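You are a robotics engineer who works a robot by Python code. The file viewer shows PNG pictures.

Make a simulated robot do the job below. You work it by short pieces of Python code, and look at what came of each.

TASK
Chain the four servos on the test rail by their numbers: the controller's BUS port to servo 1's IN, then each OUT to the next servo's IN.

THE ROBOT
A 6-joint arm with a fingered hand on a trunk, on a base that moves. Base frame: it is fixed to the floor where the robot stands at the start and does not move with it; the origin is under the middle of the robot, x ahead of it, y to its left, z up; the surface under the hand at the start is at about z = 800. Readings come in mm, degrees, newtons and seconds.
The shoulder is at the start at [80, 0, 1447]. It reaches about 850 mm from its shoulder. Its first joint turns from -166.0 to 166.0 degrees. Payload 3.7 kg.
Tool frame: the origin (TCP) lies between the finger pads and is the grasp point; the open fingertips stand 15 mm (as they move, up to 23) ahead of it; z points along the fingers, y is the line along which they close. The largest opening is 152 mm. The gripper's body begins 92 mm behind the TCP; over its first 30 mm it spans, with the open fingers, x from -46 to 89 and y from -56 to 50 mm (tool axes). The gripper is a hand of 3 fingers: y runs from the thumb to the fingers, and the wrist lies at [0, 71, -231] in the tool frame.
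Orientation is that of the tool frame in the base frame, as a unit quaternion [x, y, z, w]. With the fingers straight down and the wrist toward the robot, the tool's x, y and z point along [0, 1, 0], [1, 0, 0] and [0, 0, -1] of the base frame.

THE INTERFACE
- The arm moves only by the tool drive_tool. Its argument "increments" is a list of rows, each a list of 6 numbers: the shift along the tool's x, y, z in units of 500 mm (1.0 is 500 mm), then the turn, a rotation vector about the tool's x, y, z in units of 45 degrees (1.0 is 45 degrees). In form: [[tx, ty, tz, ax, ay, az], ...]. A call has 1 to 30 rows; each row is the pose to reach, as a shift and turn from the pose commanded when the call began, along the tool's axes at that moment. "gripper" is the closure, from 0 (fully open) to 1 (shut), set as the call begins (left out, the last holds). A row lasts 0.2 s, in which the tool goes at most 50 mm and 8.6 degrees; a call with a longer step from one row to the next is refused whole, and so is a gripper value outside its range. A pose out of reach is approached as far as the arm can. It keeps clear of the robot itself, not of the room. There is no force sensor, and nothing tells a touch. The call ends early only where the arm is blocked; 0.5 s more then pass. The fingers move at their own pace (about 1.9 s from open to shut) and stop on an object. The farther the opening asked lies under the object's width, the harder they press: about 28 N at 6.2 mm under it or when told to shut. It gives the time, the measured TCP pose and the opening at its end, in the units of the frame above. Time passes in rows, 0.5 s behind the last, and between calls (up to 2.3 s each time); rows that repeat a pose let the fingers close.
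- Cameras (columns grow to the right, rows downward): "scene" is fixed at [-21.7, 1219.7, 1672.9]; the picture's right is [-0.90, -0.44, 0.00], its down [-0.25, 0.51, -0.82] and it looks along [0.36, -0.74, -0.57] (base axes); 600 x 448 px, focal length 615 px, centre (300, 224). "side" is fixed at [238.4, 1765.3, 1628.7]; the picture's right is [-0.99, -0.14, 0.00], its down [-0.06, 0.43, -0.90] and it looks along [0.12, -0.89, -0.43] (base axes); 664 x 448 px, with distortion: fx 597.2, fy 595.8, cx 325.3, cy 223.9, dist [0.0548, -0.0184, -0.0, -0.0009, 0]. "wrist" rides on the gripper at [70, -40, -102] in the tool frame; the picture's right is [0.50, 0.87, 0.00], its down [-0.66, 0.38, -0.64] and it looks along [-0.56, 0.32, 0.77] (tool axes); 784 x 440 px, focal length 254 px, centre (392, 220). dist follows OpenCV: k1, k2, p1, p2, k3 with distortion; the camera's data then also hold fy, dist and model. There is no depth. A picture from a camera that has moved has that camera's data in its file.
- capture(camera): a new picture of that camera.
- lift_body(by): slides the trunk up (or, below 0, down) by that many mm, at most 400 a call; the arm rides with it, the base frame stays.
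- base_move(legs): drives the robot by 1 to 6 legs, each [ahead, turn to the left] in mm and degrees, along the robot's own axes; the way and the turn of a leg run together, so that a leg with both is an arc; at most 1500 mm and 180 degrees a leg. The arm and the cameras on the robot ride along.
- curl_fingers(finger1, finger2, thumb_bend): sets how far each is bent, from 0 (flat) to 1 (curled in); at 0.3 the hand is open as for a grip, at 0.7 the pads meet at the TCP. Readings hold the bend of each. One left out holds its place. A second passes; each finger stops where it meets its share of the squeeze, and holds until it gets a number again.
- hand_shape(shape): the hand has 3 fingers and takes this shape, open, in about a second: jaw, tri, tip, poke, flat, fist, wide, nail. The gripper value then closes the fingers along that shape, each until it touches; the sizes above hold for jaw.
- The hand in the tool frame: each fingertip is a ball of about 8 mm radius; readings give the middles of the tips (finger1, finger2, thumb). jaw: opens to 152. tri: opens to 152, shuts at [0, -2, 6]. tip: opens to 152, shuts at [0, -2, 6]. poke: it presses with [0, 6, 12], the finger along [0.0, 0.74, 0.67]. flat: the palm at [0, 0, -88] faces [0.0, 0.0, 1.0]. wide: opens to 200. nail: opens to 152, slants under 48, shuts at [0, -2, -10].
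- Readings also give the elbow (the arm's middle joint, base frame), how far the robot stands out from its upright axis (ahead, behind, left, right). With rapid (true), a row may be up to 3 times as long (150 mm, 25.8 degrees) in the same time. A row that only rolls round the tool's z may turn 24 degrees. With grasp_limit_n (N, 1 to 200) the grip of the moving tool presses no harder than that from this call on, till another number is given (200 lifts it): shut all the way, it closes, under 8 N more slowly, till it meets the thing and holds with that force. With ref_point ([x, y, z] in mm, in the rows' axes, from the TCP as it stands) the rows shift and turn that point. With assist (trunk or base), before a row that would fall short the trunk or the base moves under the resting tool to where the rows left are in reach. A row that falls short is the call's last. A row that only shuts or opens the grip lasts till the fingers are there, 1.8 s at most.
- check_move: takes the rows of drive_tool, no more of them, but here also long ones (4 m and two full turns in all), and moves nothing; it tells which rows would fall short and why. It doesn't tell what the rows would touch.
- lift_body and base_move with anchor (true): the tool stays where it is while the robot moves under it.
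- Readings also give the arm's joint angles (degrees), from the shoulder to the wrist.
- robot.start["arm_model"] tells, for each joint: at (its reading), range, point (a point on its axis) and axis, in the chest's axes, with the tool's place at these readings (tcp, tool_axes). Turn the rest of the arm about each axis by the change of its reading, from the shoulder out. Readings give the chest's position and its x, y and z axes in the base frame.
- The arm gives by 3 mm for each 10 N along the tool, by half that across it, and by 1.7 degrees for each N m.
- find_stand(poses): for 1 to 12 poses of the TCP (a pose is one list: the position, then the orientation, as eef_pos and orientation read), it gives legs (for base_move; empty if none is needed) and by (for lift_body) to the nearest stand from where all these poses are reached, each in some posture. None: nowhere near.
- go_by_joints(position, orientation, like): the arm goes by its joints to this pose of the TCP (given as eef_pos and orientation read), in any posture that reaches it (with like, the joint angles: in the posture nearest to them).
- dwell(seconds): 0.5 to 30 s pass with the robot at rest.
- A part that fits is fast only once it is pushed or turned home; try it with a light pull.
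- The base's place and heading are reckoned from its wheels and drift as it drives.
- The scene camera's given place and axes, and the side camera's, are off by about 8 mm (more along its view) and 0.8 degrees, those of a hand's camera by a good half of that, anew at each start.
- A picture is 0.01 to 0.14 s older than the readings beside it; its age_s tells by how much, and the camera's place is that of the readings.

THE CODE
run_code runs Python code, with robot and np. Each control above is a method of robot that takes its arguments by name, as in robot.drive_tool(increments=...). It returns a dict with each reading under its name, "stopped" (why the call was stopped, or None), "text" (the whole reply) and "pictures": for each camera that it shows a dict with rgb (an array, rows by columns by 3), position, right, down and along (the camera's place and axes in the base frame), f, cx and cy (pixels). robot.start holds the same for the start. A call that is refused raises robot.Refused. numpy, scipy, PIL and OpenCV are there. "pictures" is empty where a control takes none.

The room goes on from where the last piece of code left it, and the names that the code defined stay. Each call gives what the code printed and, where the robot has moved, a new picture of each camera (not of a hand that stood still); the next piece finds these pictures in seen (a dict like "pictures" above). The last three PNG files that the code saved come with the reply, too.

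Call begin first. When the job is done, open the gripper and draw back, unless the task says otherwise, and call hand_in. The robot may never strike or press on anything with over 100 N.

Request:
begin()

```text
The code runs in /workdir/runs/start0.
time_s: 0.0
eef_pos: [515.3, -145.1, 922.3]
orientation: [0.707, 0.707, -0.001, 0.0]
opening: 151.8
shape: jaw
bend: [0.3, 0.3, 0.3]
fingertips: [[73.1, 41.6, 5.2], [-73.2, 42.4, 6.5], [-0.5, -83.8, 5.9]]
joint angles: [15.9, 48.6, 0.0, 28.1, -11.2, -115.2, -17.1]
elbow: [347.6, -77.2, 1248.3]
trunk travel left (down, up): [-808.0, 32.0]
robot x, y, heading: [1.0, 0.7, 0.0]
stands out: [643.0, 268.0, 304.0, 304.0]
chest position: [-0.1, -0.2, 1448.1]
chest axes: [[1.0, 0.0, 0.0], [0.0, 1.0, 0.0001], [0.0, -0.0001, 1.0]]
at 0 s; pictures: scene, wrist, side
```

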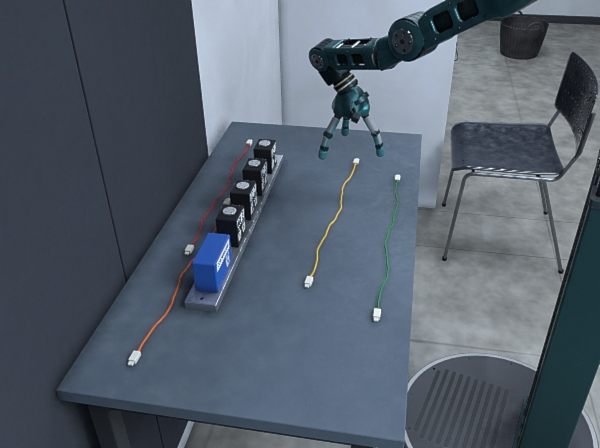

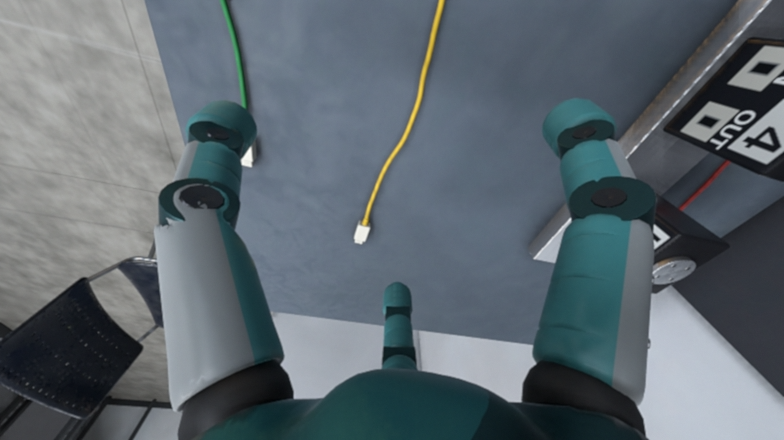

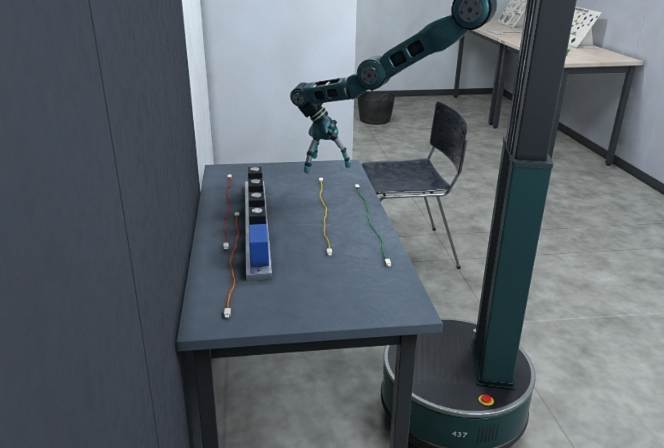

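```python
import json
from PIL import Image
s=robot.start
for k,v in s.items():
    if k!='pictures': print(k, v)
for c,p in s['pictures'].items():
    print(c,{k:(v if k!='rgb' else v.shape) for k,v in p.items()})
Image.fromarray(s['pictures']['scene']['rgb']).crop((100,100,440,400)).resize((1360,1200),Image.LANCZOS).save('a.png')
Image.fromarray(s['pictures']['side']['rgb']).crop((180,140,440,340)).resize((1300,1000),Image.LANCZOS).save('b.png')
```

```text
stopped None
text time_s: 0.0
eef_pos: [515.3, -145.1, 922.3]
orientation: [0.707, 0.707, -0.001, 0.0]
opening: 151.8
shape: jaw
bend: [0.3, 0.3, 0.3]
fingertips: [[73.1, 41.6, 5.2], [-73.2, 42.4, 6.5], [-0.5, -83.8, 5.9]]
joint angles: [15.9, 48.6, 0.0, 28.1, -11.2, -115.2, -17.1]
elbow: [347.6, -77.2, 1248.3]
trunk travel left (down, up): [-808.0, 32.0]
robot x, y, heading: [1.0, 0.7, 0.0]
stands out: [643.0, 268.0, 304.0, 304.0]
chest position: [-0.1, -0.2, 1448.1]
chest axes: [[1.0, 0.0, 0.0], [0.0, 1.0, 0.0001], [0.0, -0.0001, 1.0]]
time_s 0.0
eef_pos [515.3, -145.1, 922.3]
orientation [0.707, 0.707, -0.001, 0.0]
opening 151.8
shape jaw
bend [0.3, 0.3, 0.3]
fingertips [[73.1, 41.6, 5.2], [-73.2, 42.4, 6.5], [-0.5, -83.8, 5.9]]
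joint angles [15.9, 48.6, 0.0, 28.1, -11.2, -115.2, -17.1]
elbow [347.6, -77.2, 1248.3]
trunk travel left (down, up) [-808.0, 32.0]
robot x, y, heading [1.0, 0.7, 0.0]
stands out [643.0, 268.0, 304.0, 304.0]
chest position [-0.1, -0.2, 1448.1]
chest axes [[1.0, 0.0, 0.0], [0.0, 1.0, 0.0001], [0.0, -0.0001, 1.0]]
arm_model {'at': [15.9, 48.58, 0.0, 28.11, -11.22, -115.17, -17.13], 'range': [[-164.0, 164.0], [-66.0, 124.0], [0.0, 0.0], [2.0, 147.0], [-164.0, 164.0], [-115.0, 55.0], [-172.0, 172.0]], 'point': [[79.9, 0.1, 98.3], [79.9, 0.1, 0.1], [153.8, -21.0, -67.7], [348.4, -76.4, -199.4], [419.0, -96.5, -252.8], [585.6, -143.9, -293.8], [540.6, -143.9, -347.4]], 'axis': [[0.0, -0.0001, -1.0], [-0.2739, -0.9618, 0.0], [0.0, 0.0, 0.0], [-0.2739, -0.9618, 0.0], [0.9359, -0.2666, -0.2301], [-0.2256, -0.9556, 0.1894], [-0.6427, -0.0001, -0.7661]], 'slides': [False, False, False, False, False, False, False], 'tcp': [514.9, -144.0, -524.3], 'tool_axes': [[0.0, 1.0, -0.0001], [1.0, 0.0, 0.0001], [0.0001, -0.0001, -1.0]]}
scene {'position': array([ -21.7, 1219.7, 1672.9]), 'right': array([-0.8984, -0.4392,  0.    ]), 'down': array([-0.2491,  0.5094, -0.8237]), 'along': array([ 0.3618, -0.74  , -0.567 ]), 'f': 615.4, 'cx': 300.0, 'cy': 224.0, 'age_s': 0.042, 'rgb': (448, 600, 3)}
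wrist {'position': array([ 474.9,  -75.6, 1024.5]), 'right': array([0.8661, 0.4998, 0.0009]), 'down': array([ 0.3823, -0.6635,  0.6432]), 'along': array([ 0.3221, -0.5567, -0.7657]), 'f': 254.2, 'cx': 392.0, 'cy': 220.0, 'age_s': 0.029, 'rgb': (440, 784, 3)}
side {'position': array([ 238.4, 1765.3, 1628.7]), 'right': array([-0.9908, -0.1356,  0.    ]), 'down': array([-0.0586,  0.4281, -0.9018]), 'along': array([ 0.1222, -0.8935, -0.4321]), 'f': 597.2, 'cx': 325.3, 'cy': 223.9, 'fy': 595.8, 'dist': array([ 0.0548, -0.0184, -0.    , -0.0009,  0.    ]), 'model': 'radial', 'age_s': 0.022, 'rgb': (448, 664, 3)}
at 0 s; pictures: a.png, b.png
```

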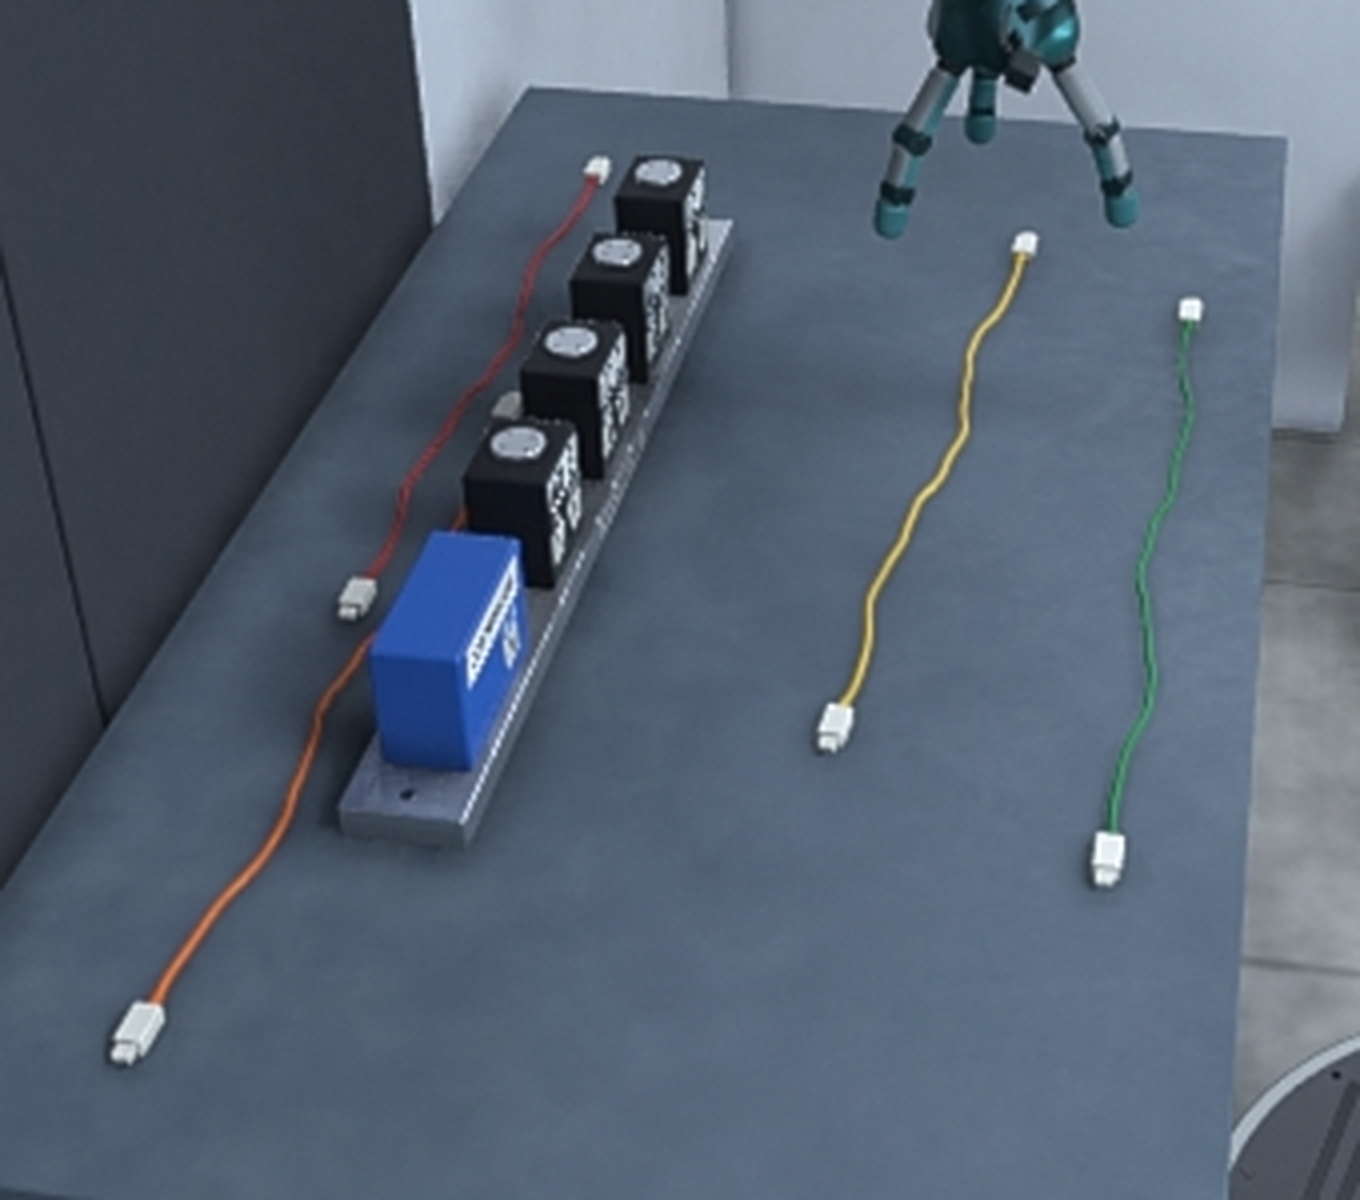

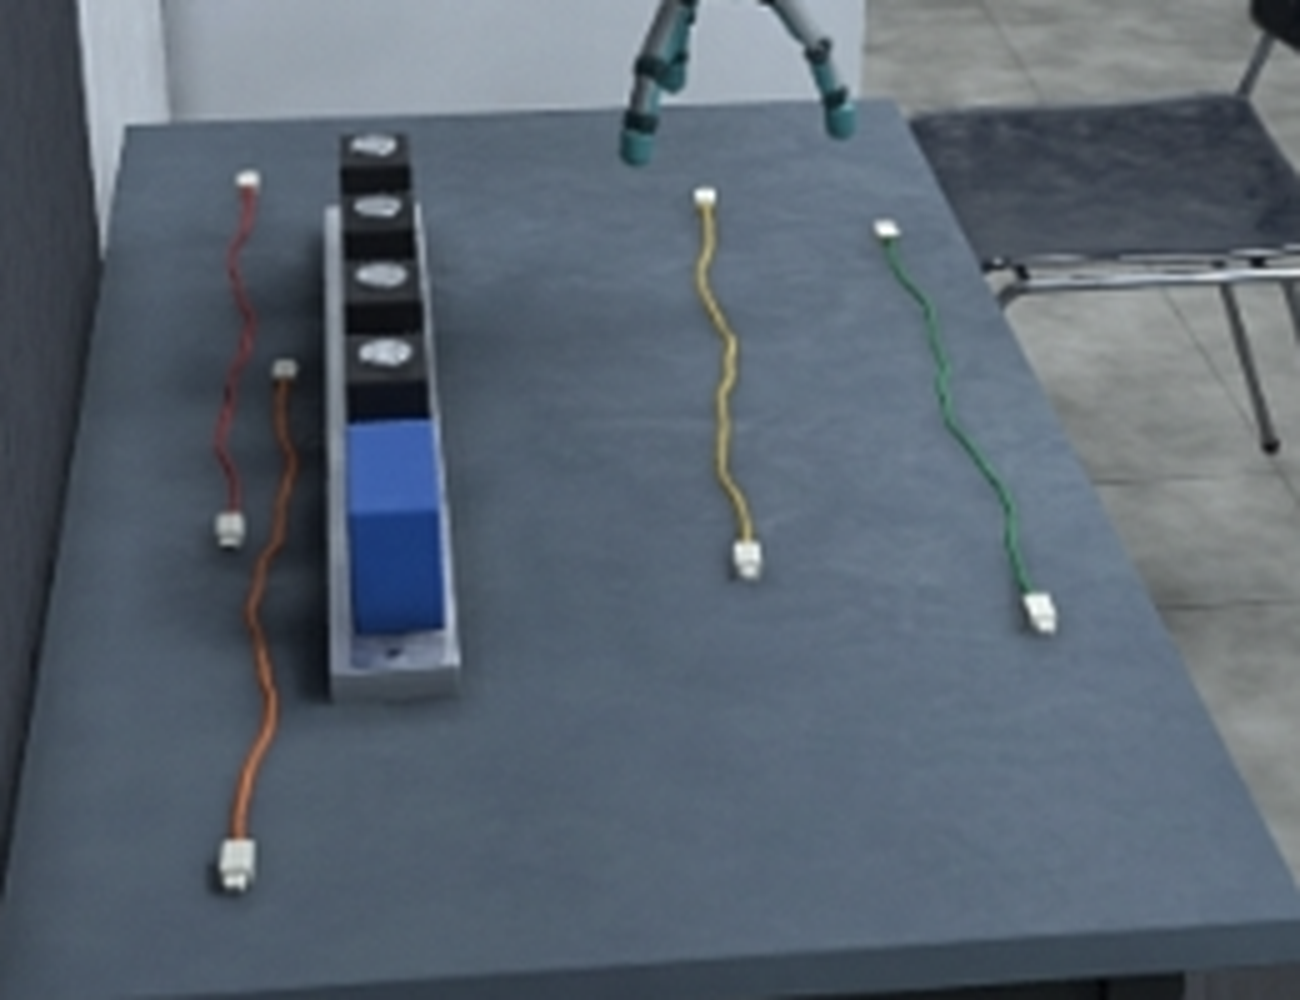

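```python
import cv2
from scipy.spatial.transform import Rotation as Rot
np.set_printoptions(precision=2,suppress=True,linewidth=150)
def ray(p,u,v):
    fx=p['f']; fy=p.get('fy',fx)
    if 'dist' in p:
        K=np.array([[fx,0,p['cx']],[0,fy,p['cy']],[0,0,1]])
        x,y=cv2.undistortPoints(np.array([[[u,v]]],float),K,np.array(p['dist']))[0,0]
    else: x=(u-p['cx'])/fx; y=(v-p['cy'])/fy
    d=np.array(p['along'])+x*np.array(p['right'])+y*np.array(p['down'])
    return np.array(p['position'],float), d/np.linalg.norm(d)
def onplane(p,u,v,val,ax=2):
    o,d=ray(p,u,v); return o+d*(val-o[ax])/d[ax]
def proj(p,X):
    X=np.atleast_2d(np.array(X,float))-p['position']
    z=X@p['along']; x=X@p['right']/z; y=X@p['down']/z
    if 'dist' in p:
        k1,k2,p1,p2,k3=p['dist']; r2=x*x+y*y; f=1+k1*r2+k2*r2**2+k3*r2**3
        x,y=x*f+2*p1*x*y+p2*(r2+2*x*x), y*f+p1*(r2+2*y*y)+2*p2*x*y
    return np.stack([p['cx']+p['f']*x,p['cy']+p.get('fy',p['f'])*y],1)
def tri(obs):
    A=np.zeros((3,3));b=np.zeros(3);rs=[]
    for p,u,v in obs:
        o,d=ray(p,u,v);M=np.eye(3)-np.outer(d,d);A+=M;b+=M@o;rs.append((o,M))
    X=np.linalg.solve(A,b)
    return X,[round(float(np.linalg.norm(M@(X-o))),2) for o,M in rs]
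P0=s['pictures']
sc=lambda x,y:(100+x/4,100+y/4)
sd=lambda x,y:(180+x/5,140+y/5)
for n,a,b in [('yel near',(835,725),(747,557)),('yel far',(1024,243),(705,195)),('grn near',(1108,855),(1040,610)),('grn far',(1190,308),(886,229)),('org near',(138,1030),(237,862)),('org far',(508,405),(285,368)),('red near',(357,597),(230,527)),('red far',(597,168),(247,180)),('s1',(518,441),(385,352)),('s2',(570,341),(381,274)),('s3',(617,251),(378,206)),('s4',(657,173),(374,145)),('ctrl top',(460,655),(438,511)),('rail',(466,822),(458,665))]:
    print(n,onplane(P0['scene'],*sc(*a),806),onplane(P0['side'],*sd(*b),806),tri([(P0['scene'],*sc(*a)),(P0['side'],*sd(*b))]))
print(onplane(P0['wrist'],362,233,806))
for uv in [(58,390),(406,440),(421,134),(231,122)]: print(onplane(P0['scene'],*uv,800))
```

```text
yel near [417.19 278.41 806.  ] [434.11 246.27 806.  ] (array([422.76, 279.68, 816.12]), [10.21, 10.21])
yel far [ 527.64 -276.21  806.  ] [ 540.54 -323.92  806.  ] (array([ 525.53, -257.04,  824.89]), [8.94, 8.94])
grn near [247.1  310.49 806.  ] [262.73 286.36 806.  ] (array([254.9 , 306.84, 810.51]), [9.65, 9.65])
grn far [ 388.43 -239.47  806.  ] [ 398.86 -273.85  806.  ] (array([ 390.66, -231.39,  817.13]), [7.48, 7.48])
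org near [616.97 625.19 806.  ] [638.98 590.24 806.  ] (array([618.63, 628.55, 822.91]), [11.8, 11.8])
org far [749.92  77.84 806.  ] [770.64  25.48 806.  ] (array([743.15,  95.67, 829.65]), [11.04, 11.04])
red near [718.89 296.15 806.  ] [742.21 250.21 806.  ] (array([717.13, 305.37, 825.77]), [11.89, 11.89])
red far [ 867.64 -243.3   806.  ] [ 891.67 -306.9   806.  ] (array([ 858.34, -219.41,  830.62]), [11.47, 11.47])
s1 [721.45 111.86 806.  ] [711.46  -8.65 806.  ] (array([640.74, 238.39, 913.06]), [8.73, 8.73])
s2 [754.82 -10.54 806.  ] [ 746.23 -139.8   806.  ] (array([668.4 , 133.35, 915.91]), [9.29, 9.29])
s3 [ 788.65 -135.2   806.  ] [ 779.8  -267.87  806.  ] (array([697.18,  24.74, 916.56]), [8.98, 8.98])
s4 [ 822.07 -256.23  806.  ] [ 814.25 -395.38  806.  ] (array([725.45, -79.8 , 918.05]), [9.22, 9.22])
ctrl top [634.97 316.14 806.  ] [624.99 213.46 806.  ] (array([571.38, 409.13, 902.86]), [8.15, 8.15])
rail [556.21 433.76 806.  ] [573.7  390.61 806.  ] (array([553.05, 446.  , 829.99]), [11.18, 11.18])
[ 546.28 -269.27  806.  ]
[694.92 744.22 800.  ]
[100.27 570.36 800.  ]
[ 411.46 -541.31  800.  ]
[ 999.92 -352.19  800.  ]
at 0 s; pictures: none, as the robot has not moved
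```

```python
from scipy.optimize import least_squares
AM=s['arm_model']
q0=np.array(AM['at']); PT=np.array(AM['point']); AX=np.array(AM['axis']); RG=np.array(AM['range'])
T0=np.array(AM['tcp']); R0=np.array(AM['tool_axes']).T
JI=[0,1,3,4,5,6]
def fk(q,pts=False):
    R=np.eye(3);t=np.zeros(3);out=[]
    for i in JI:
        out.append(R@PT[i]+t)
        Ri=Rot.from_rotvec(AX[i]/np.linalg.norm(AX[i])*np.radians(q[i]-q0[i])).as_matrix()
        t=R@(PT[i]-Ri@PT[i])+t; R=R@Ri
    if pts: return out
    return R@T0+t,R@R0
last=s
def chest(r=None):
    r=r or last
    return np.array(r['chest position']),np.array(r['chest axes']).T
def ik(p,R,seed=None,ch=None):
    c,C=ch or chest()
    pl=C.T@(np.array(p)-c); Rl=C.T@R
    seed=np.array(last['joint angles'] if seed is None else seed,float)
    def f(x):
        q=np.zeros(7);q[JI]=x;a,b=fk(q)
        return np.r_[a-pl,200*Rot.from_matrix(b@Rl.T).as_rotvec()]
    x0=np.clip(seed[JI],RG[JI,0]+.01,RG[JI,1]-.01)
    r=least_squares(f,x0,bounds=(RG[JI,0],RG[JI,1]),max_nfev=60)
    q=np.zeros(7);q[JI]=r.x
    return q,float(np.linalg.norm(r.fun))
TH=np.radians(15.0)
U=np.array([np.cos(TH),np.sin(TH),0]);V=np.array([-np.sin(TH),np.cos(TH),0]);Z=np.array([0,0,1.])
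M=np.stack([U,V,Z],1)
def W(u,v,z): return M@np.array([u,v,z],float)
def T(p): return M.T@np.array(p,float)
def Rz(a): return Rot.from_euler('z',a,degrees=True).as_matrix()
def Rax(ax,a): return Rot.from_rotvec(np.array(ax,float)/np.linalg.norm(ax)*np.radians(a)).as_matrix()
RI=np.stack([-U,V,-Z],1)
def pose(r=None):
    r=r or last
    return np.array(r['eef_pos'],float),Rot.from_quat(r['orientation']).as_matrix()
for v in [-300,-150,0,150,300]:
  for yaw in [-90,-45,0,45,90,135,180]:
    print(v,yaw,*ik(W(600,v,850),Rz(yaw)@RI,seed=[0,50,0,50,0,-60,0]))
for uv in [(640,238),(668,133),(697,25),(725,-80),(571,409),(553,446)]: print(T([*uv,900]))
```

```text
-300 -90 [ 10.61  52.12   0.    13.51 -16.04 -82.84 -20.79] 98.12586896725861
-300 -45 [  7.78  50.7    0.    13.51 -37.43 -69.29 -51.84] 77.85299660321733
-300 0 [  7.67  48.92   0.    13.51 -49.25 -47.2  -82.36] 49.08129277701175
-300 45 [  11.13   47.82    0.     13.51  -32.3   -21.59 -135.03] 27.86230722562987
-300 90 [ 16.28  47.99   0.    13.5   43.04 -27.44 115.74] 31.408257892505056
-300 135 [ 18.84  49.35   0.    13.49  47.57 -53.31  74.27] 56.37170287477082
-300 180 [ 17.93  51.13   0.    13.5   32.81 -73.58  44.37] 84.25488406229478
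-150 -90 [ -2.57  51.03   0.    13.5   -7.94 -89.56 -10.47] 68.93108235056721
-150 -45 [ -6.57  49.92   0.    13.51 -30.99 -79.61 -42.87] 53.478394532736175
-150 0 [ -8.11  48.12   0.    13.51 -45.86 -60.01 -73.32] 25.173319108808
-150 45 [  -5.47   41.7     0.     24.91  -36.99  -38.32 -120.79] 5.289233953401597e-13
-150 90 [  0.97  36.92   0.    34.68  18.39 -34.1  152.24] 1.631184092383426e-13
-150 135 [  5.47  47.49   0.    13.49  48.03 -50.52  86.12] 13.631198629711086
-150 180 [  5.32  49.26   0.    13.49  37.9  -73.06  54.5 ] 43.667819419871016
0 -90 [-17.02  50.69   0.    13.5    1.3  -91.5    1.72] 61.02893114533718
0 -45 [-21.66  50.03   0.    13.51 -23.33 -85.85 -31.67] 52.14396226014693
0 0 [-24.45  48.36   0.    13.51 -41.57 -69.44 -62.45] 27.180483036338288
0 45 [ -23.5    40.79    0.     26.81  -42.57  -49.81 -103.35] 2.1924667479174683e-13
0 90 [-14.91  31.51   0.    44.41   8.08 -36.06 172.  ] 18.103972952785565
0 135 [-11.44  38.51   0.    31.5   39.98 -48.58 110.03] 2.0957497530499923e-13
0 180 [ -9.97  48.17   0.    13.49  42.87 -67.28  65.5 ] 24.22223102309985
150 -90 [-31.25  51.28   0.    13.5   10.33 -88.12  13.57] 74.9638419782567
150 -45 [-35.76  51.13   0.    13.51 -15.22 -86.86 -20.12] 72.97131649624443
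150 0 [-39.1   49.73   0.    13.51 -36.46 -73.72 -51.59] 52.853830012116916
150 45 [-39.53  47.93   0.    13.51 -48.01 -51.83 -82.62] 23.237152026501818
150 90 [-28.86  50.32   0.     2.    18.61 -10.65 172.  ] 45.69850554069837
150 135 [-29.35  46.98   0.    13.5   40.12 -30.35 119.6 ] 3.1671197462116187
150 180 [-26.4   48.26   0.    13.49  46.85 -56.67  76.07] 29.259589867743966
300 -90 [-43.9   52.48   0.    13.5   18.   -80.34  23.11] 109.8162915924445
300 -45 [-47.68  52.77   0.    13.51  -7.86 -82.98 -10.  ] 113.74129792596204
300 0 [-50.89  51.7    0.    13.51 -31.51 -72.93 -41.84] 98.67935629793743
300 45 [-51.88  49.94   0.    13.51 -47.35 -53.28 -71.42] 71.59796674322884
300 90 [-49.69  48.51   0.    13.48 133.8   27.77  70.07] 46.49741584030485
300 135 [-45.05  48.24   0.    13.5   28.6  -18.59 141.28] 41.17088937868728
300 180 [-41.62  49.27   0.    13.5   50.23 -43.47  84.21] 60.39428635690462
[679.79  64.25 900.  ]
[679.66 -44.42 900.  ]
[ 679.72 -156.25  900.  ]
[ 679.59 -264.92  900.  ]
[657.4  247.28 900.  ]
[649.59 287.68 900.  ]
at 0 s; pictures: none, as the robot has not moved
```

```python
for h in [1300,1200,1100]:
 print('h',h)
 for v in [-290,-100,100,250]:
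  for yaw in [-90,-45,0,45,90]:
    q,e=ik(W(630,v,850),Rz(yaw)@RI,seed=[0,30,0,60,-40,-60,-70],ch=(np.array([0,0,h]),np.eye(3)))
    print(v,yaw,q,round(e,1),[int(x[2]+h) for x in fk(q,True)[2:]])
```

```text
h 1300
-290 -90 [   8.48   65.3     0.     13.51  -15.45 -100.8   -23.14] 68.8 [1189, 1138, 1104, 1041]
-290 -45 [  5.3   64.24   0.    13.51 -35.51 -86.45 -59.78] 46.4 [1183, 1131, 1093, 1037]
-290 0 [  4.94  63.16   0.    13.51 -41.4  -64.48 -95.38] 13.5 [1177, 1123, 1082, 1029]
-290 45 [   8.59   50.67    0.     40.36  -16.81  -54.24 -153.27] 0.0 [1110, 1077, 1080, 1026]
-290 90 [   4.43   65.76    0.      2.    -19.92  -28.34 -172.  ] 83.2 [1191, 1127, 1060, 1008]
-100 -90 [  -7.73   64.52    0.     13.51   -5.04 -109.49   -7.57] 37.6 [1184, 1133, 1096, 1036]
-100 -45 [-12.12  63.79   0.    13.51 -29.06 -99.91 -46.95] 22.6 [1180, 1128, 1089, 1032]
-100 0 [-14.09  52.32   0.    36.89 -40.   -88.82 -90.19] 0.0 [1119, 1083, 1080, 1026]
-100 45 [ -11.64   38.69    0.     64.37  -26.55  -72.86 -137.36] 0.0 [1055, 1040, 1080, 1026]
-100 90 [ -10.43   35.39    0.     69.5    -7.78  -64.62 -172.  ] 47.9 [1042, 1029, 1075, 1022]
100 -90 [ -25.97   64.65    0.     13.5     7.55 -108.36   11.32] 41.6 [1185, 1134, 1097, 1037]
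100 -45 [ -30.74   64.38    0.     13.51  -19.24 -105.02  -29.58] 36.4 [1184, 1132, 1094, 1036]
100 0 [-34.01  63.31   0.    13.51 -37.34 -89.36 -66.18] 11.5 [1178, 1124, 1084, 1029]
100 45 [ -33.73   45.19    0.     51.62  -35.97  -78.95 -114.87] 0.0 [1084, 1059, 1080, 1026]
100 90 [ -29.03   37.28    0.     67.04   -9.86  -65.51 -165.04] 0.0 [1049, 1036, 1080, 1026]
250 -90 [ -38.57   65.32    0.     13.5    15.51 -100.71   23.2 ] 69.2 [1189, 1138, 1104, 1041]
250 -45 [ -42.92   65.41    0.     13.51  -11.41 -101.91  -16.94] 70.9 [1189, 1139, 1105, 1042]
250 0 [-46.41  64.45   0.    13.51 -33.16 -89.29 -54.3 ] 51.2 [1184, 1132, 1095, 1038]
250 45 [-47.3   63.3    0.    13.51 -41.72 -68.14 -89.35] 19.1 [1178, 1124, 1084, 1030]
250 90 [ -44.29   52.33    0.     36.88  -22.53  -55.18 -143.42] 0.0 [1119, 1083, 1080, 1026]
h 1200
-290 -90 [   8.37   74.13    0.     13.51  -16.57 -112.53  -26.12] 52.7 [1140, 1102, 1094, 1033]
-290 -45 [  5.07  73.31   0.    13.51 -36.13 -97.26 -66.1 ] 29.0 [1135, 1096, 1086, 1030]
-290 0 [   4.78   64.58    0.     32.04  -37.58  -82.66 -109.53] 0.0 [1085, 1060, 1080, 1026]
-290 45 [   8.59   52.35    0.     58.68  -14.16  -73.53 -159.19] 0.0 [1019, 1016, 1080, 1026]
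-290 90 [   4.12   76.39    0.      2.    -16.71  -43.92 -172.  ] 99.0 [1153, 1102, 1066, 1011]
-100 -90 [  -7.73   78.16    0.      2.53   -5.25 -115.     -8.04] 22.7 [1164, 1116, 1087, 1029]
-100 -45 [ -12.21   72.92    0.     13.51  -30.85 -111.48  -52.79] 5.1 [1133, 1093, 1082, 1027]
-100 0 [ -14.09   53.34    0.     56.57  -41.6  -104.56 -103.76] 0.0 [1024, 1019, 1080, 1026]
-100 45 [ -11.64   43.58    0.     77.15  -25.29  -88.77 -145.16] 0.0 [976, 989, 1080, 1026]
-100 90 [  -8.74   40.62    0.     82.63   -3.48  -82.9  -172.  ] 53.6 [963, 980, 1078, 1024]
100 -90 [ -25.96   77.43    0.      4.47    7.93 -115.     12.19] 26.3 [1160, 1113, 1088, 1030]
100 -45 [ -30.79   74.88    0.      9.99  -20.54 -115.    -32.87] 19.7 [1144, 1102, 1086, 1030]
100 0 [ -34.09   63.37    0.     34.72  -39.81 -108.42  -80.44] 0.0 [1078, 1055, 1080, 1026]
100 45 [ -33.73   48.59    0.     66.66  -35.3   -93.99 -125.61] 0.0 [1000, 1004, 1080, 1026]
100 90 [ -29.03   42.45    0.     79.48   -9.03  -82.88 -168.04] 0.0 [971, 986, 1080, 1026]
250 -90 [ -38.46   74.14    0.     13.5    16.62 -112.43   26.2 ] 53.0 [1140, 1102, 1094, 1033]
250 -45 [ -43.01   74.23    0.     13.51  -12.28 -113.76  -19.17] 54.9 [1141, 1102, 1095, 1034]
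250 0 [ -46.63   73.46    0.     13.51  -34.08 -100.2   -60.25] 34.1 [1136, 1097, 1087, 1031]
250 45 [-47.51  72.78   0.    13.51 -39.72 -79.03 -97.19] 0.6 [1132, 1092, 1080, 1026]
250 90 [ -44.29   53.35    0.     56.55  -19.04  -74.56 -151.49] 0.0 [1024, 1019, 1080, 1026]
h 1100
-290 -90 [   8.38   87.69    0.      2.48  -17.19 -115.    -27.39] 48.6 [1121, 1086, 1087, 1026]
-290 -45 [   4.98   82.47    0.     13.51  -37.66 -106.03  -72.21] 22.1 [1090, 1064, 1082, 1027]
-290 0 [   4.78   69.49    0.     42.89  -37.4   -95.2  -119.11] 0.0 [1013, 1012, 1080, 1026]
-290 45 [   8.59   60.11    0.     64.59  -13.59  -86.8  -162.51] 0.0 [960, 979, 1080, 1026]
-290 90 [  11.02   56.79    0.     72.25    5.08  -87.34 -172.  ] 111.3 [942, 968, 1080, 1028]
-100 -90 [  -7.39   85.69    0.      2.     -5.91 -115.    -10.27] 56.3 [1109, 1070, 1063, 1001]
-100 -45 [ -12.2    87.27    0.      2.    -31.69 -115.    -54.82] 0.3 [1118, 1082, 1080, 1026]
-100 0 [ -14.09   60.93    0.     62.67  -44.96 -114.56 -113.72] 0.0 [964, 982, 1080, 1026]
-100 45 [ -11.64   52.74    0.     81.96  -25.83 -101.4  -151.2 ] 0.0 [921, 955, 1080, 1026]
-100 90 [  -5.97   50.02    0.     88.38    3.08  -98.01 -172.  ] 53.9 [907, 947, 1080, 1026]
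100 -90 [ -26.39   86.03    0.      2.      8.77 -115.     15.04] 51.4 [1111, 1073, 1067, 1005]
100 -45 [ -30.23   86.73    0.      2.    -21.62 -115.    -36.86] 31.2 [1115, 1078, 1074, 1016]
100 0 [ -34.01   74.81    0.     30.18  -42.14 -115.    -86.65] 10.5 [1044, 1032, 1078, 1025]
100 45 [ -33.73   56.95    0.     71.98  -36.65 -105.08 -133.75] 0.0 [943, 968, 1080, 1026]
100 90 [ -29.03   51.8     0.     84.22   -9.03  -96.79 -170.24] 0.0 [916, 952, 1080, 1026]
250 -90 [ -38.47   87.62    0.      2.63   17.26 -115.     27.5 ] 48.9 [1120, 1086, 1087, 1026]
250 -45 [ -42.94   87.79    0.      2.    -12.75 -115.    -20.23] 51.7 [1121, 1086, 1085, 1024]
250 0 [ -46.73   82.57    0.     13.51  -35.88 -109.09  -66.11] 27.3 [1090, 1064, 1083, 1027]
250 45 [ -47.52   72.85    0.     35.17  -39.13  -96.02 -111.  ] 0.0 [1032, 1025, 1080, 1026]
250 90 [ -44.29   60.94    0.     62.66  -18.35  -87.54 -155.93] 0.0 [964, 982, 1080, 1026]
at 0 s; pictures: none, as the robot has not moved
```

```python
cmd=list(pose(s))
def upd(r):
    global last
    last=r
    if r.get('stopped'): print('STOPPED',r['stopped'])
    return r
def sync():
    cmd[0],cmd[1]=pose()
def st(tag=''):
    p,R=pose()
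    print(tag,'t',last['time_s'],'T',T(p),'err',T(p-cmd[0]),'rerr',np.degrees(M.T@Rot.from_matrix(R@cmd[1].T).as_rotvec()),'open',last['opening'],'q',np.array(last['joint angles']),'chest',last['chest position'])
def rows_for(way,step,rstep):
    p0,Ra=cmd; out=[]
    for p1,R1 in way:
        p1=np.array(p1,float); rv=Rot.from_matrix(Ra.T@R1).as_rotvec()
        n=max(1,int(np.ceil(max(np.linalg.norm(p1-p0)/step,np.degrees(np.linalg.norm(rv))/rstep)-1e-9)))
        for i in range(1,n+1): out.append((p0+(p1-p0)*i/n,Ra@Rot.from_rotvec(rv*i/n).as_matrix()))
        p0,Ra=p1,R1
    return out
def enc(ps):
    return [list(map(float,np.r_[cmd[1].T@(p-cmd[0])/500,np.degrees(Rot.from_matrix(cmd[1].T@R).as_rotvec())/45])) for p,R in ps]
def path(way,step=25,rstep=6,hold=1,**kw):
    ps=rows_for(way,step,rstep); ps+= [ps[-1]]*hold
    while ps:
        ch,ps=ps[:30],ps[30:]
        r=upd(robot.drive_tool(increments=enc(ch),**kw))
        cmd[0],cmd[1]=ch[-1]
        p,R=pose()
        if r['stopped'] or np.linalg.norm(p-cmd[0])>12:
            print('SHORT',r['text'][:600]); sync(); return False
    return True
def move(p=None,R=None,**kw):
    return path([(cmd[0] if p is None else p,cmd[1] if R is None else R)],**kw)
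def rel(u=0,v=0,z=0,**kw): return move(cmd[0]+W(u,v,z),**kw)
def chk(way,step=25,rstep=6,ch=None):
    q=np.array(last['joint angles']);worst=0;mg=999
    for p,R in rows_for(way,step,rstep):
        q,e=ik(p,R,q,ch);worst=max(worst,e);mg=min(mg,np.min(np.minimum(q[JI]-RG[JI,0],RG[JI,1]-q[JI])))
    print('chk worst',round(worst,1),'margin',round(mg,1),'end',q); return worst<1
def cap(c='wrist'):
    r=robot.capture(camera=c); upd(r); p=r['pictures'][c]; p['pose']=pose(r) if 'eef_pos' in r else pose(); return p
def show(p,fn='a.png',box=None,k=2):
    im=Image.fromarray(p['rgb'])
    if box: im=im.crop(box)
    im.resize((im.width*k,im.height*k),Image.BICUBIC).save(fn)
rel(z=60);st()
move(W(480,-200,980),Rz(0)@RI) if chk([(W(480,-200,980),RI)]) else None
st()
print(last.keys())
```

```text
SHORT time_s: 0.5
eef_pos: [515.6, -144.5, 925.7]
orientation: [0.707, 0.707, -0.001, 0.0]
opening: 151.8
shape: jaw
bend: [0.3, 0.3, 0.3]
fingertips: [[73.1, 41.6, 5.2], [-73.2, 42.4, 6.5], [-0.5, -83.8, 5.9]]
joint angles: [15.9, 49.1, 0.0, 27.6, -11.2, -115.1, -17.1]
elbow: [347.8, -78.4, 1248.9]
out of reach, approached as far as the arm can: row 1 (row 1: joint 5 at its end (1 is at the shoulder); short by 19.0 mm and 0.0 degrees)
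joints allow a turn about the tool's z of: [190.0, -150.0]
trunk travel left (down, up): [-808.0, 32.0]
robot x, y, heading: [1.0, 0.7, 0.0]
stands out: [645.0, 268.0
 t 0.5 T [ 460.63 -273.02  925.7 ] err [0. 0. 0.] rerr [0. 0. 0.] open 151.8 q [  15.9   49.1    0.    27.6  -11.2 -115.1  -17.1] chest [-0.2, -0.1, 1448.1]
chk worst 12.5 margin 0.0 end [   0.1    22.2     0.     89.72  -38.75  -97.51 -115.39]
 t 0.5 T [ 460.63 -273.02  925.7 ] err [0. 0. 0.] rerr [0. 0. 0.] open 151.8 q [  15.9   49.1    0.    27.6  -11.2 -115.1  -17.1] chest [-0.2, -0.1, 1448.1]
dict_keys(['stopped', 'text', 'time_s', 'eef_pos', 'orientation', 'opening', 'shape', 'bend', 'fingertips', 'joint angles', 'elbow', 'out of reach, approached as far as the arm can', "joints allow a turn about the tool's z of", 'trunk travel left (down, up)', 'robot x, y, heading', 'stands out', 'chest position', 'chest axes', 'pictures'])
at 0 s; pictures: scene, wrist, side
```

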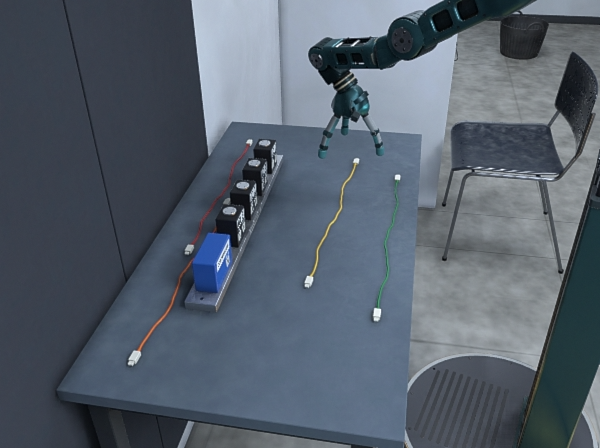

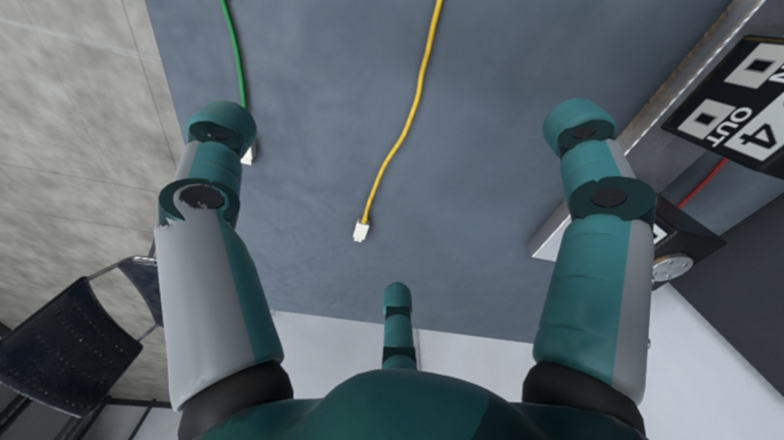

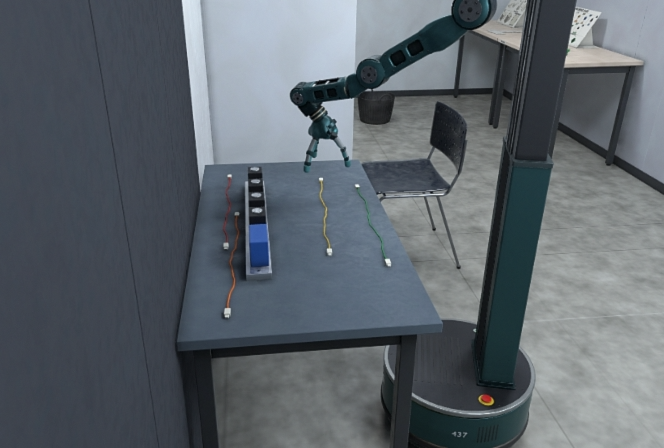

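```python
way=[(W(460,-273,922),RI),(W(500,-200,930),RI)]
if chk(way): path(way)
st()
```

```text
chk worst 0.7 margin 0.0 end [  -0.59   24.36    0.     75.18  -38.52  -88.25 -107.15]
 t 5.4 T [ 499.05 -196.87  926.8 ] err [-0.95  3.13 -3.2 ] rerr [ 0.1  -0.13  0.06] open 151.8 q [  -0.8   23.9    0.    75.5  -38.4  -88.1 -106.9] chest [0.3, -0.2, 1446.7]
at 5 s; pictures: scene, wrist, side
```

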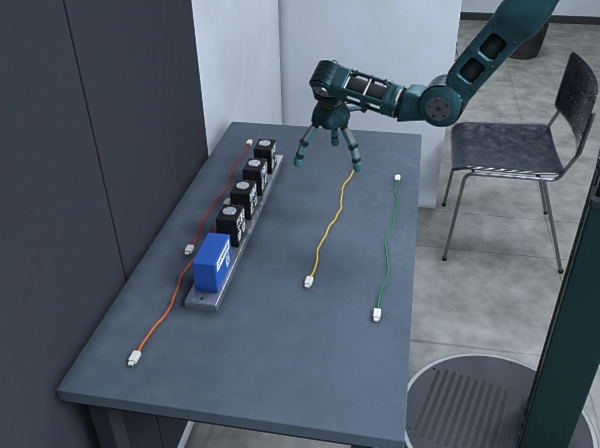

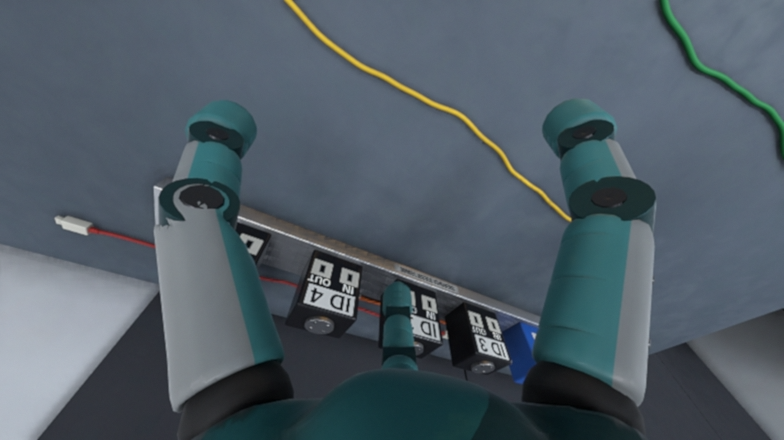

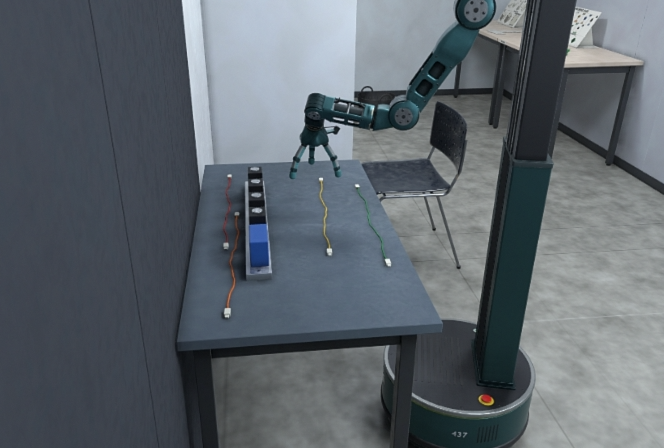

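```python
upd(robot.lift_body(by=-170,anchor=True)); sync(); st()
def show(p,fn='a.png',box=None,k=2,flip=True):
    im=Image.fromarray(p['rgb'])
    if box: im=im.crop(box)
    im=im.resize((im.width*k,im.height*k),Image.BICUBIC)
    if flip: im=im.rotate(180)
    im.save(fn)
Rv=Rax(V,-25)@RI
print(M.T@Rv)
way=[(W(570,-190,880),Rv)]
if chk(way): path(way,gripper=0.8)
st()
print(last['fingertips'])
p=cap(); show(p)
```

```text
t 8.6 T [ 499.21 -197.43  926.7 ] err [0. 0. 0.] rerr [0. 0. 0.] open 151.8 q [  -0.8   33.     0.    98.5  -42.2 -112.8 -127.8] chest [0.3, -0.0, 1278.2]
[[-0.91  0.    0.42]
 [-0.    1.    0.  ]
 [-0.42  0.   -0.91]]
chk worst 0.0 margin 6.0 end [  -0.98   23.3     0.     99.02  -33.05  -88.52 -104.22]
 t 10.3 T [ 572.13 -190.36  880.1 ] err [ 2.13 -0.36  0.1 ] rerr [-0.09  0.33 -0.09] open 65.4 q [  -1.1   23.8    0.    98.4  -33.3  -88.6 -104.2] chest [0.0, -0.0, 1278.2]
[[31.3, 17.8, 7.1], [-31.2, 17.6, 6.7], [-0.8, -47.4, 6.9]]
Traceback (most recent call last):
  File "code7", line 15, in <module>
    p=cap(); show(p)
  File "code5", line 42, in cap
    r=robot.capture(camera=c); upd(r); p=r['pictures'][c]; p['pose']=pose(r) if 'eef_pos' in r else pose(); return p
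                                                                                                    ~~~~^^
  File "code3", line 40, in pose
    return np.array(r['eef_pos'],float),Rot.from_quat(r['orientation']).as_matrix()
                    ~^^^^^^^^^^^
KeyError: 'eef_pos'
at 11 s; pictures: scene, wrist, side
```

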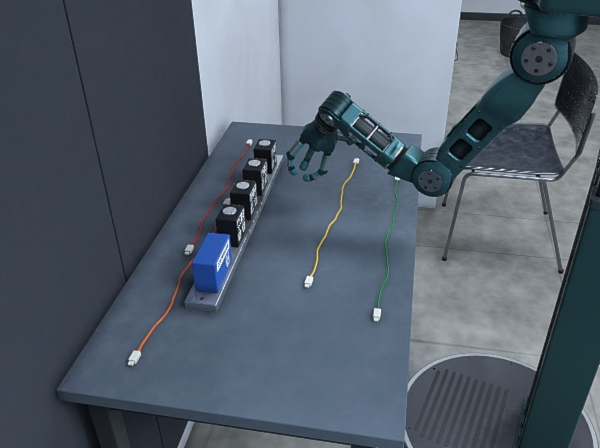

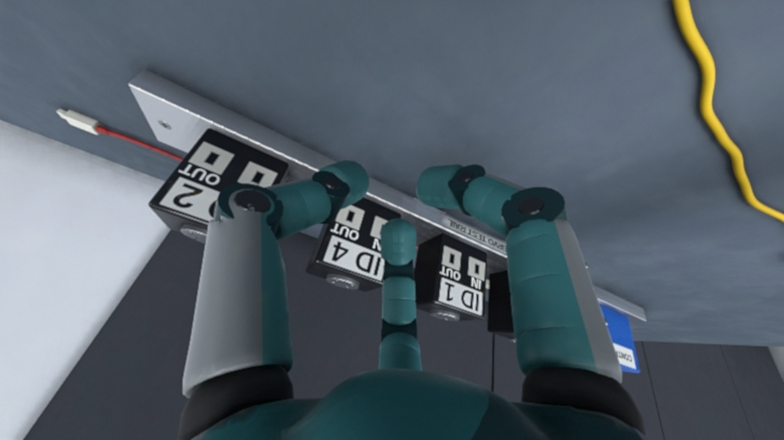

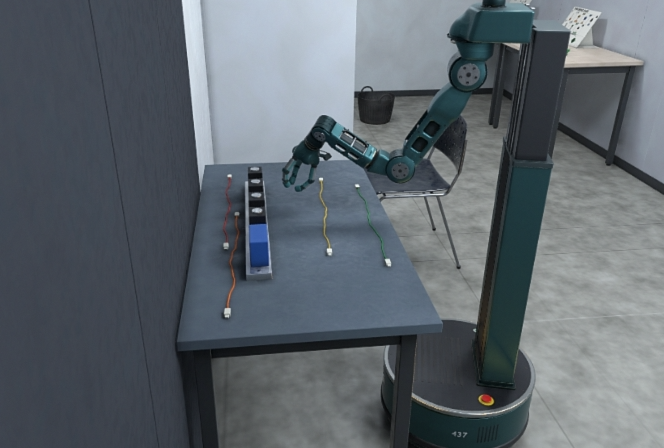

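```python
def cap(c='wrist'):
    r=robot.capture(camera=c); p=r['pictures'][c]; p['pose']=pose(); return p
upd(robot.dwell(seconds=0.5)); sync(); st(); print(last['fingertips'],last['elbow'])
pA=cap(); show(pA,'a.png',box=(40,40,400,300),k=4)
def ortho(p,o,e1,e2,r1,r2,k=5):
    a=np.arange(r1[0],r1[1],1/k);b=np.arange(r2[0],r2[1],1/k)
    A,B=np.meshgrid(a,b);X=o+A.reshape(-1,1)*e1+B.reshape(-1,1)*e2
    uv=proj(p,X).astype(np.float32)-0.5
    return cv2.remap(p['rgb'],uv[:,0].reshape(A.shape),uv[:,1].reshape(A.shape),cv2.INTER_CUBIC)
print(T(pA['position']))
```

```text
t 11.4 T [ 572.   -190.43  880.  ] err [0. 0. 0.] rerr [0. 0. 0.] open 31.7 q [  -1.1   23.8    0.    98.4  -33.3  -88.7 -104.3] chest [0.1, -0.0, 1278.2]
[[20.5, 10.8, 5.9], [-20.1, 11.5, 5.8], [0.1, -24.0, 6.2]] [249.8, 3.0, 979.2]
[ 465.86 -230.73  942.8 ]
at 11 s; pictures: scene, wrist, side, a.png
```

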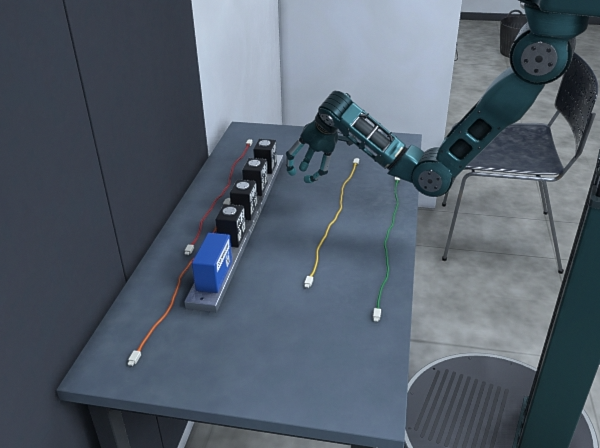

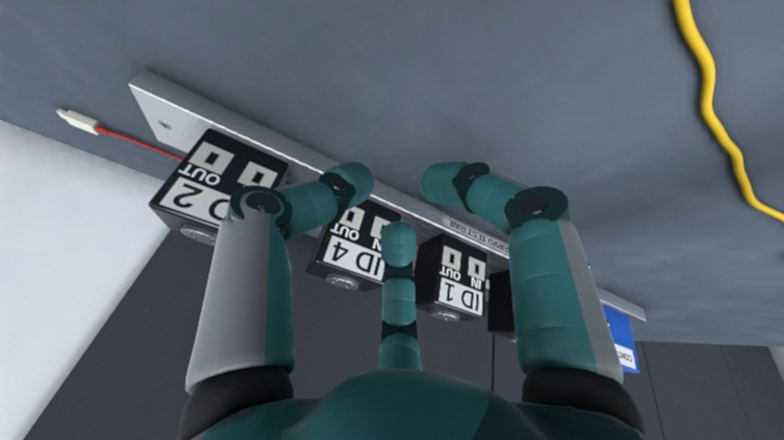

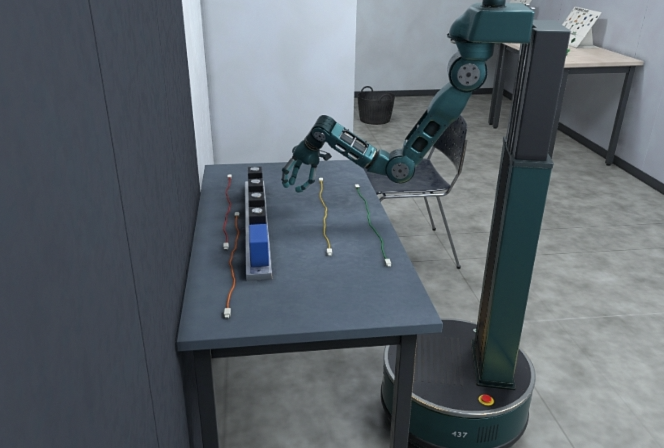

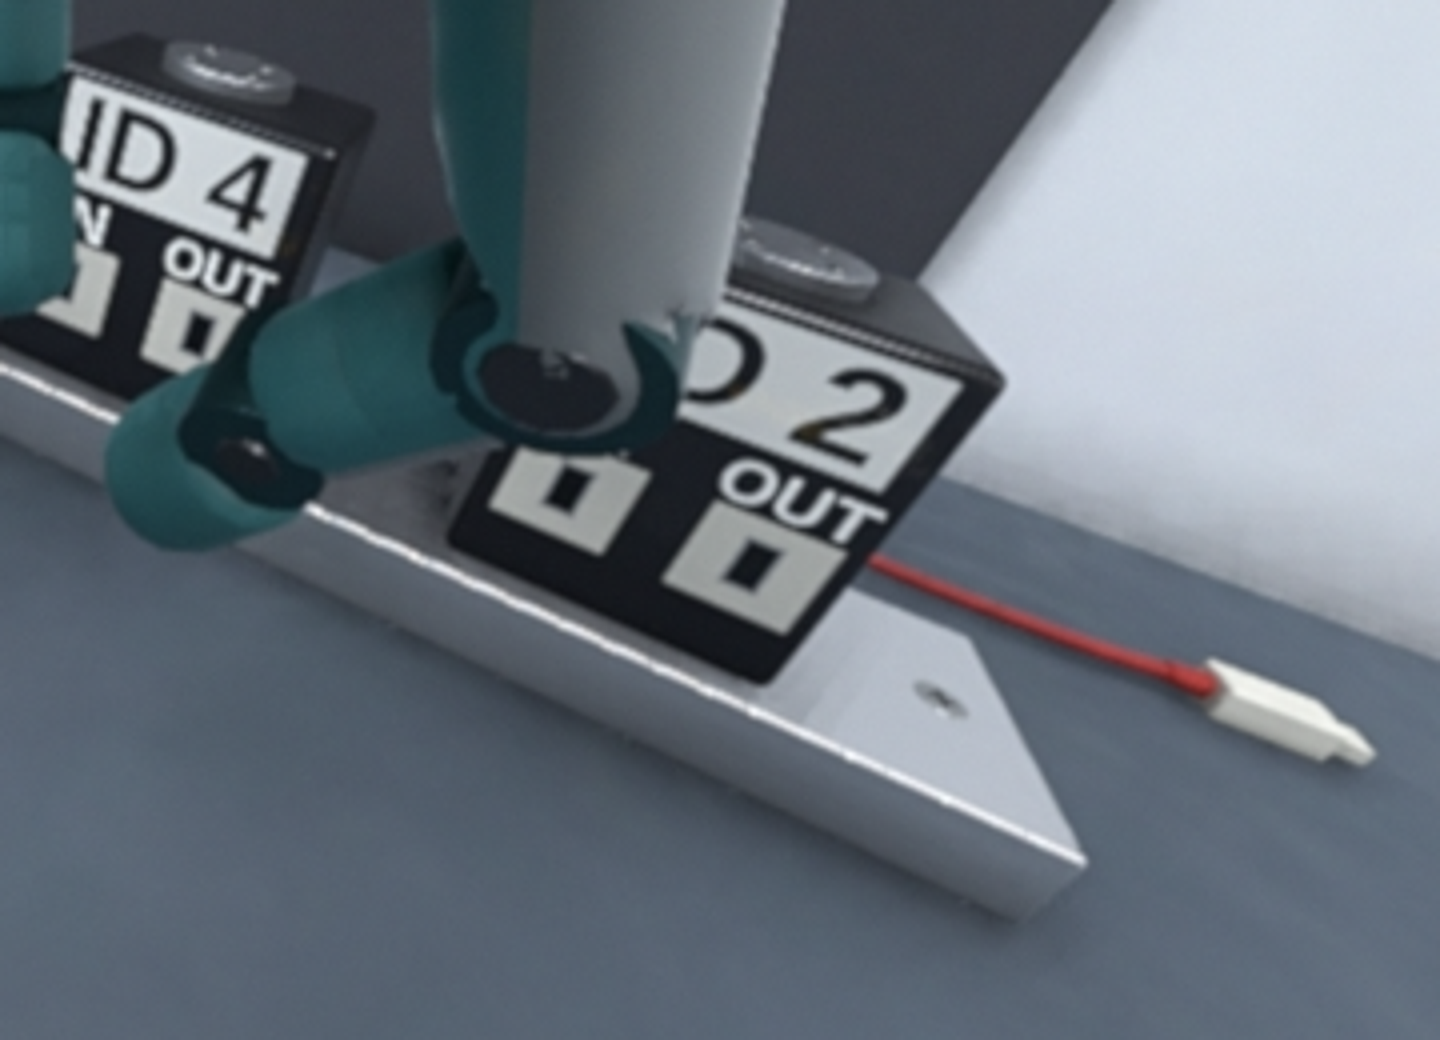

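```python
views=[]
Rv2=Rz(-25)@Rax(V,-35)@RI
for pp,RR in [(W(590,-265,890),Rz(-20)@Rax(V,-30)@RI),(W(605,-250,905),Rax(V,-45)@Rz(-30)@RI)]:
    if chk([(pp,RR)]):
        path([(pp,RR)]); upd(robot.dwell(seconds=0.5)); st(); views.append(cap()); print(last['elbow'])
for i,p in enumerate(views): show(p,f'v{i}.png')
```

```text
chk worst 0.0 margin 25.8 end [  2.91  30.13   0.    87.18 -41.02 -89.15 -86.87]
 t 13.3 T [ 588.02 -267.82  888.7 ] err [-1.98 -2.82 -1.3 ] rerr [ 0.36 -0.43  0.14] open 31.4 q [  3.4  29.6   0.   87.9 -40.4 -88.8 -87.1] chest [0.2, -0.1, 1278.2]
[278.9, -10.9, 998.9]
chk worst 0.0 margin 25.6 end [  8.33  26.2    0.    94.98 -22.77 -87.85 -75.52]
 t 15.1 T [ 603.29 -251.    905.4 ] err [-1.71 -1.    0.4 ] rerr [-0.09 -0.46  0.26] open 31.4 q [  8.7  25.7   0.   95.5 -22.4 -87.5 -75.8] chest [0.1, -0.0, 1278.2]
[259.9, -27.0, 985.9]
at 15 s; pictures: scene, wrist, side, v0.png, v1.png
```

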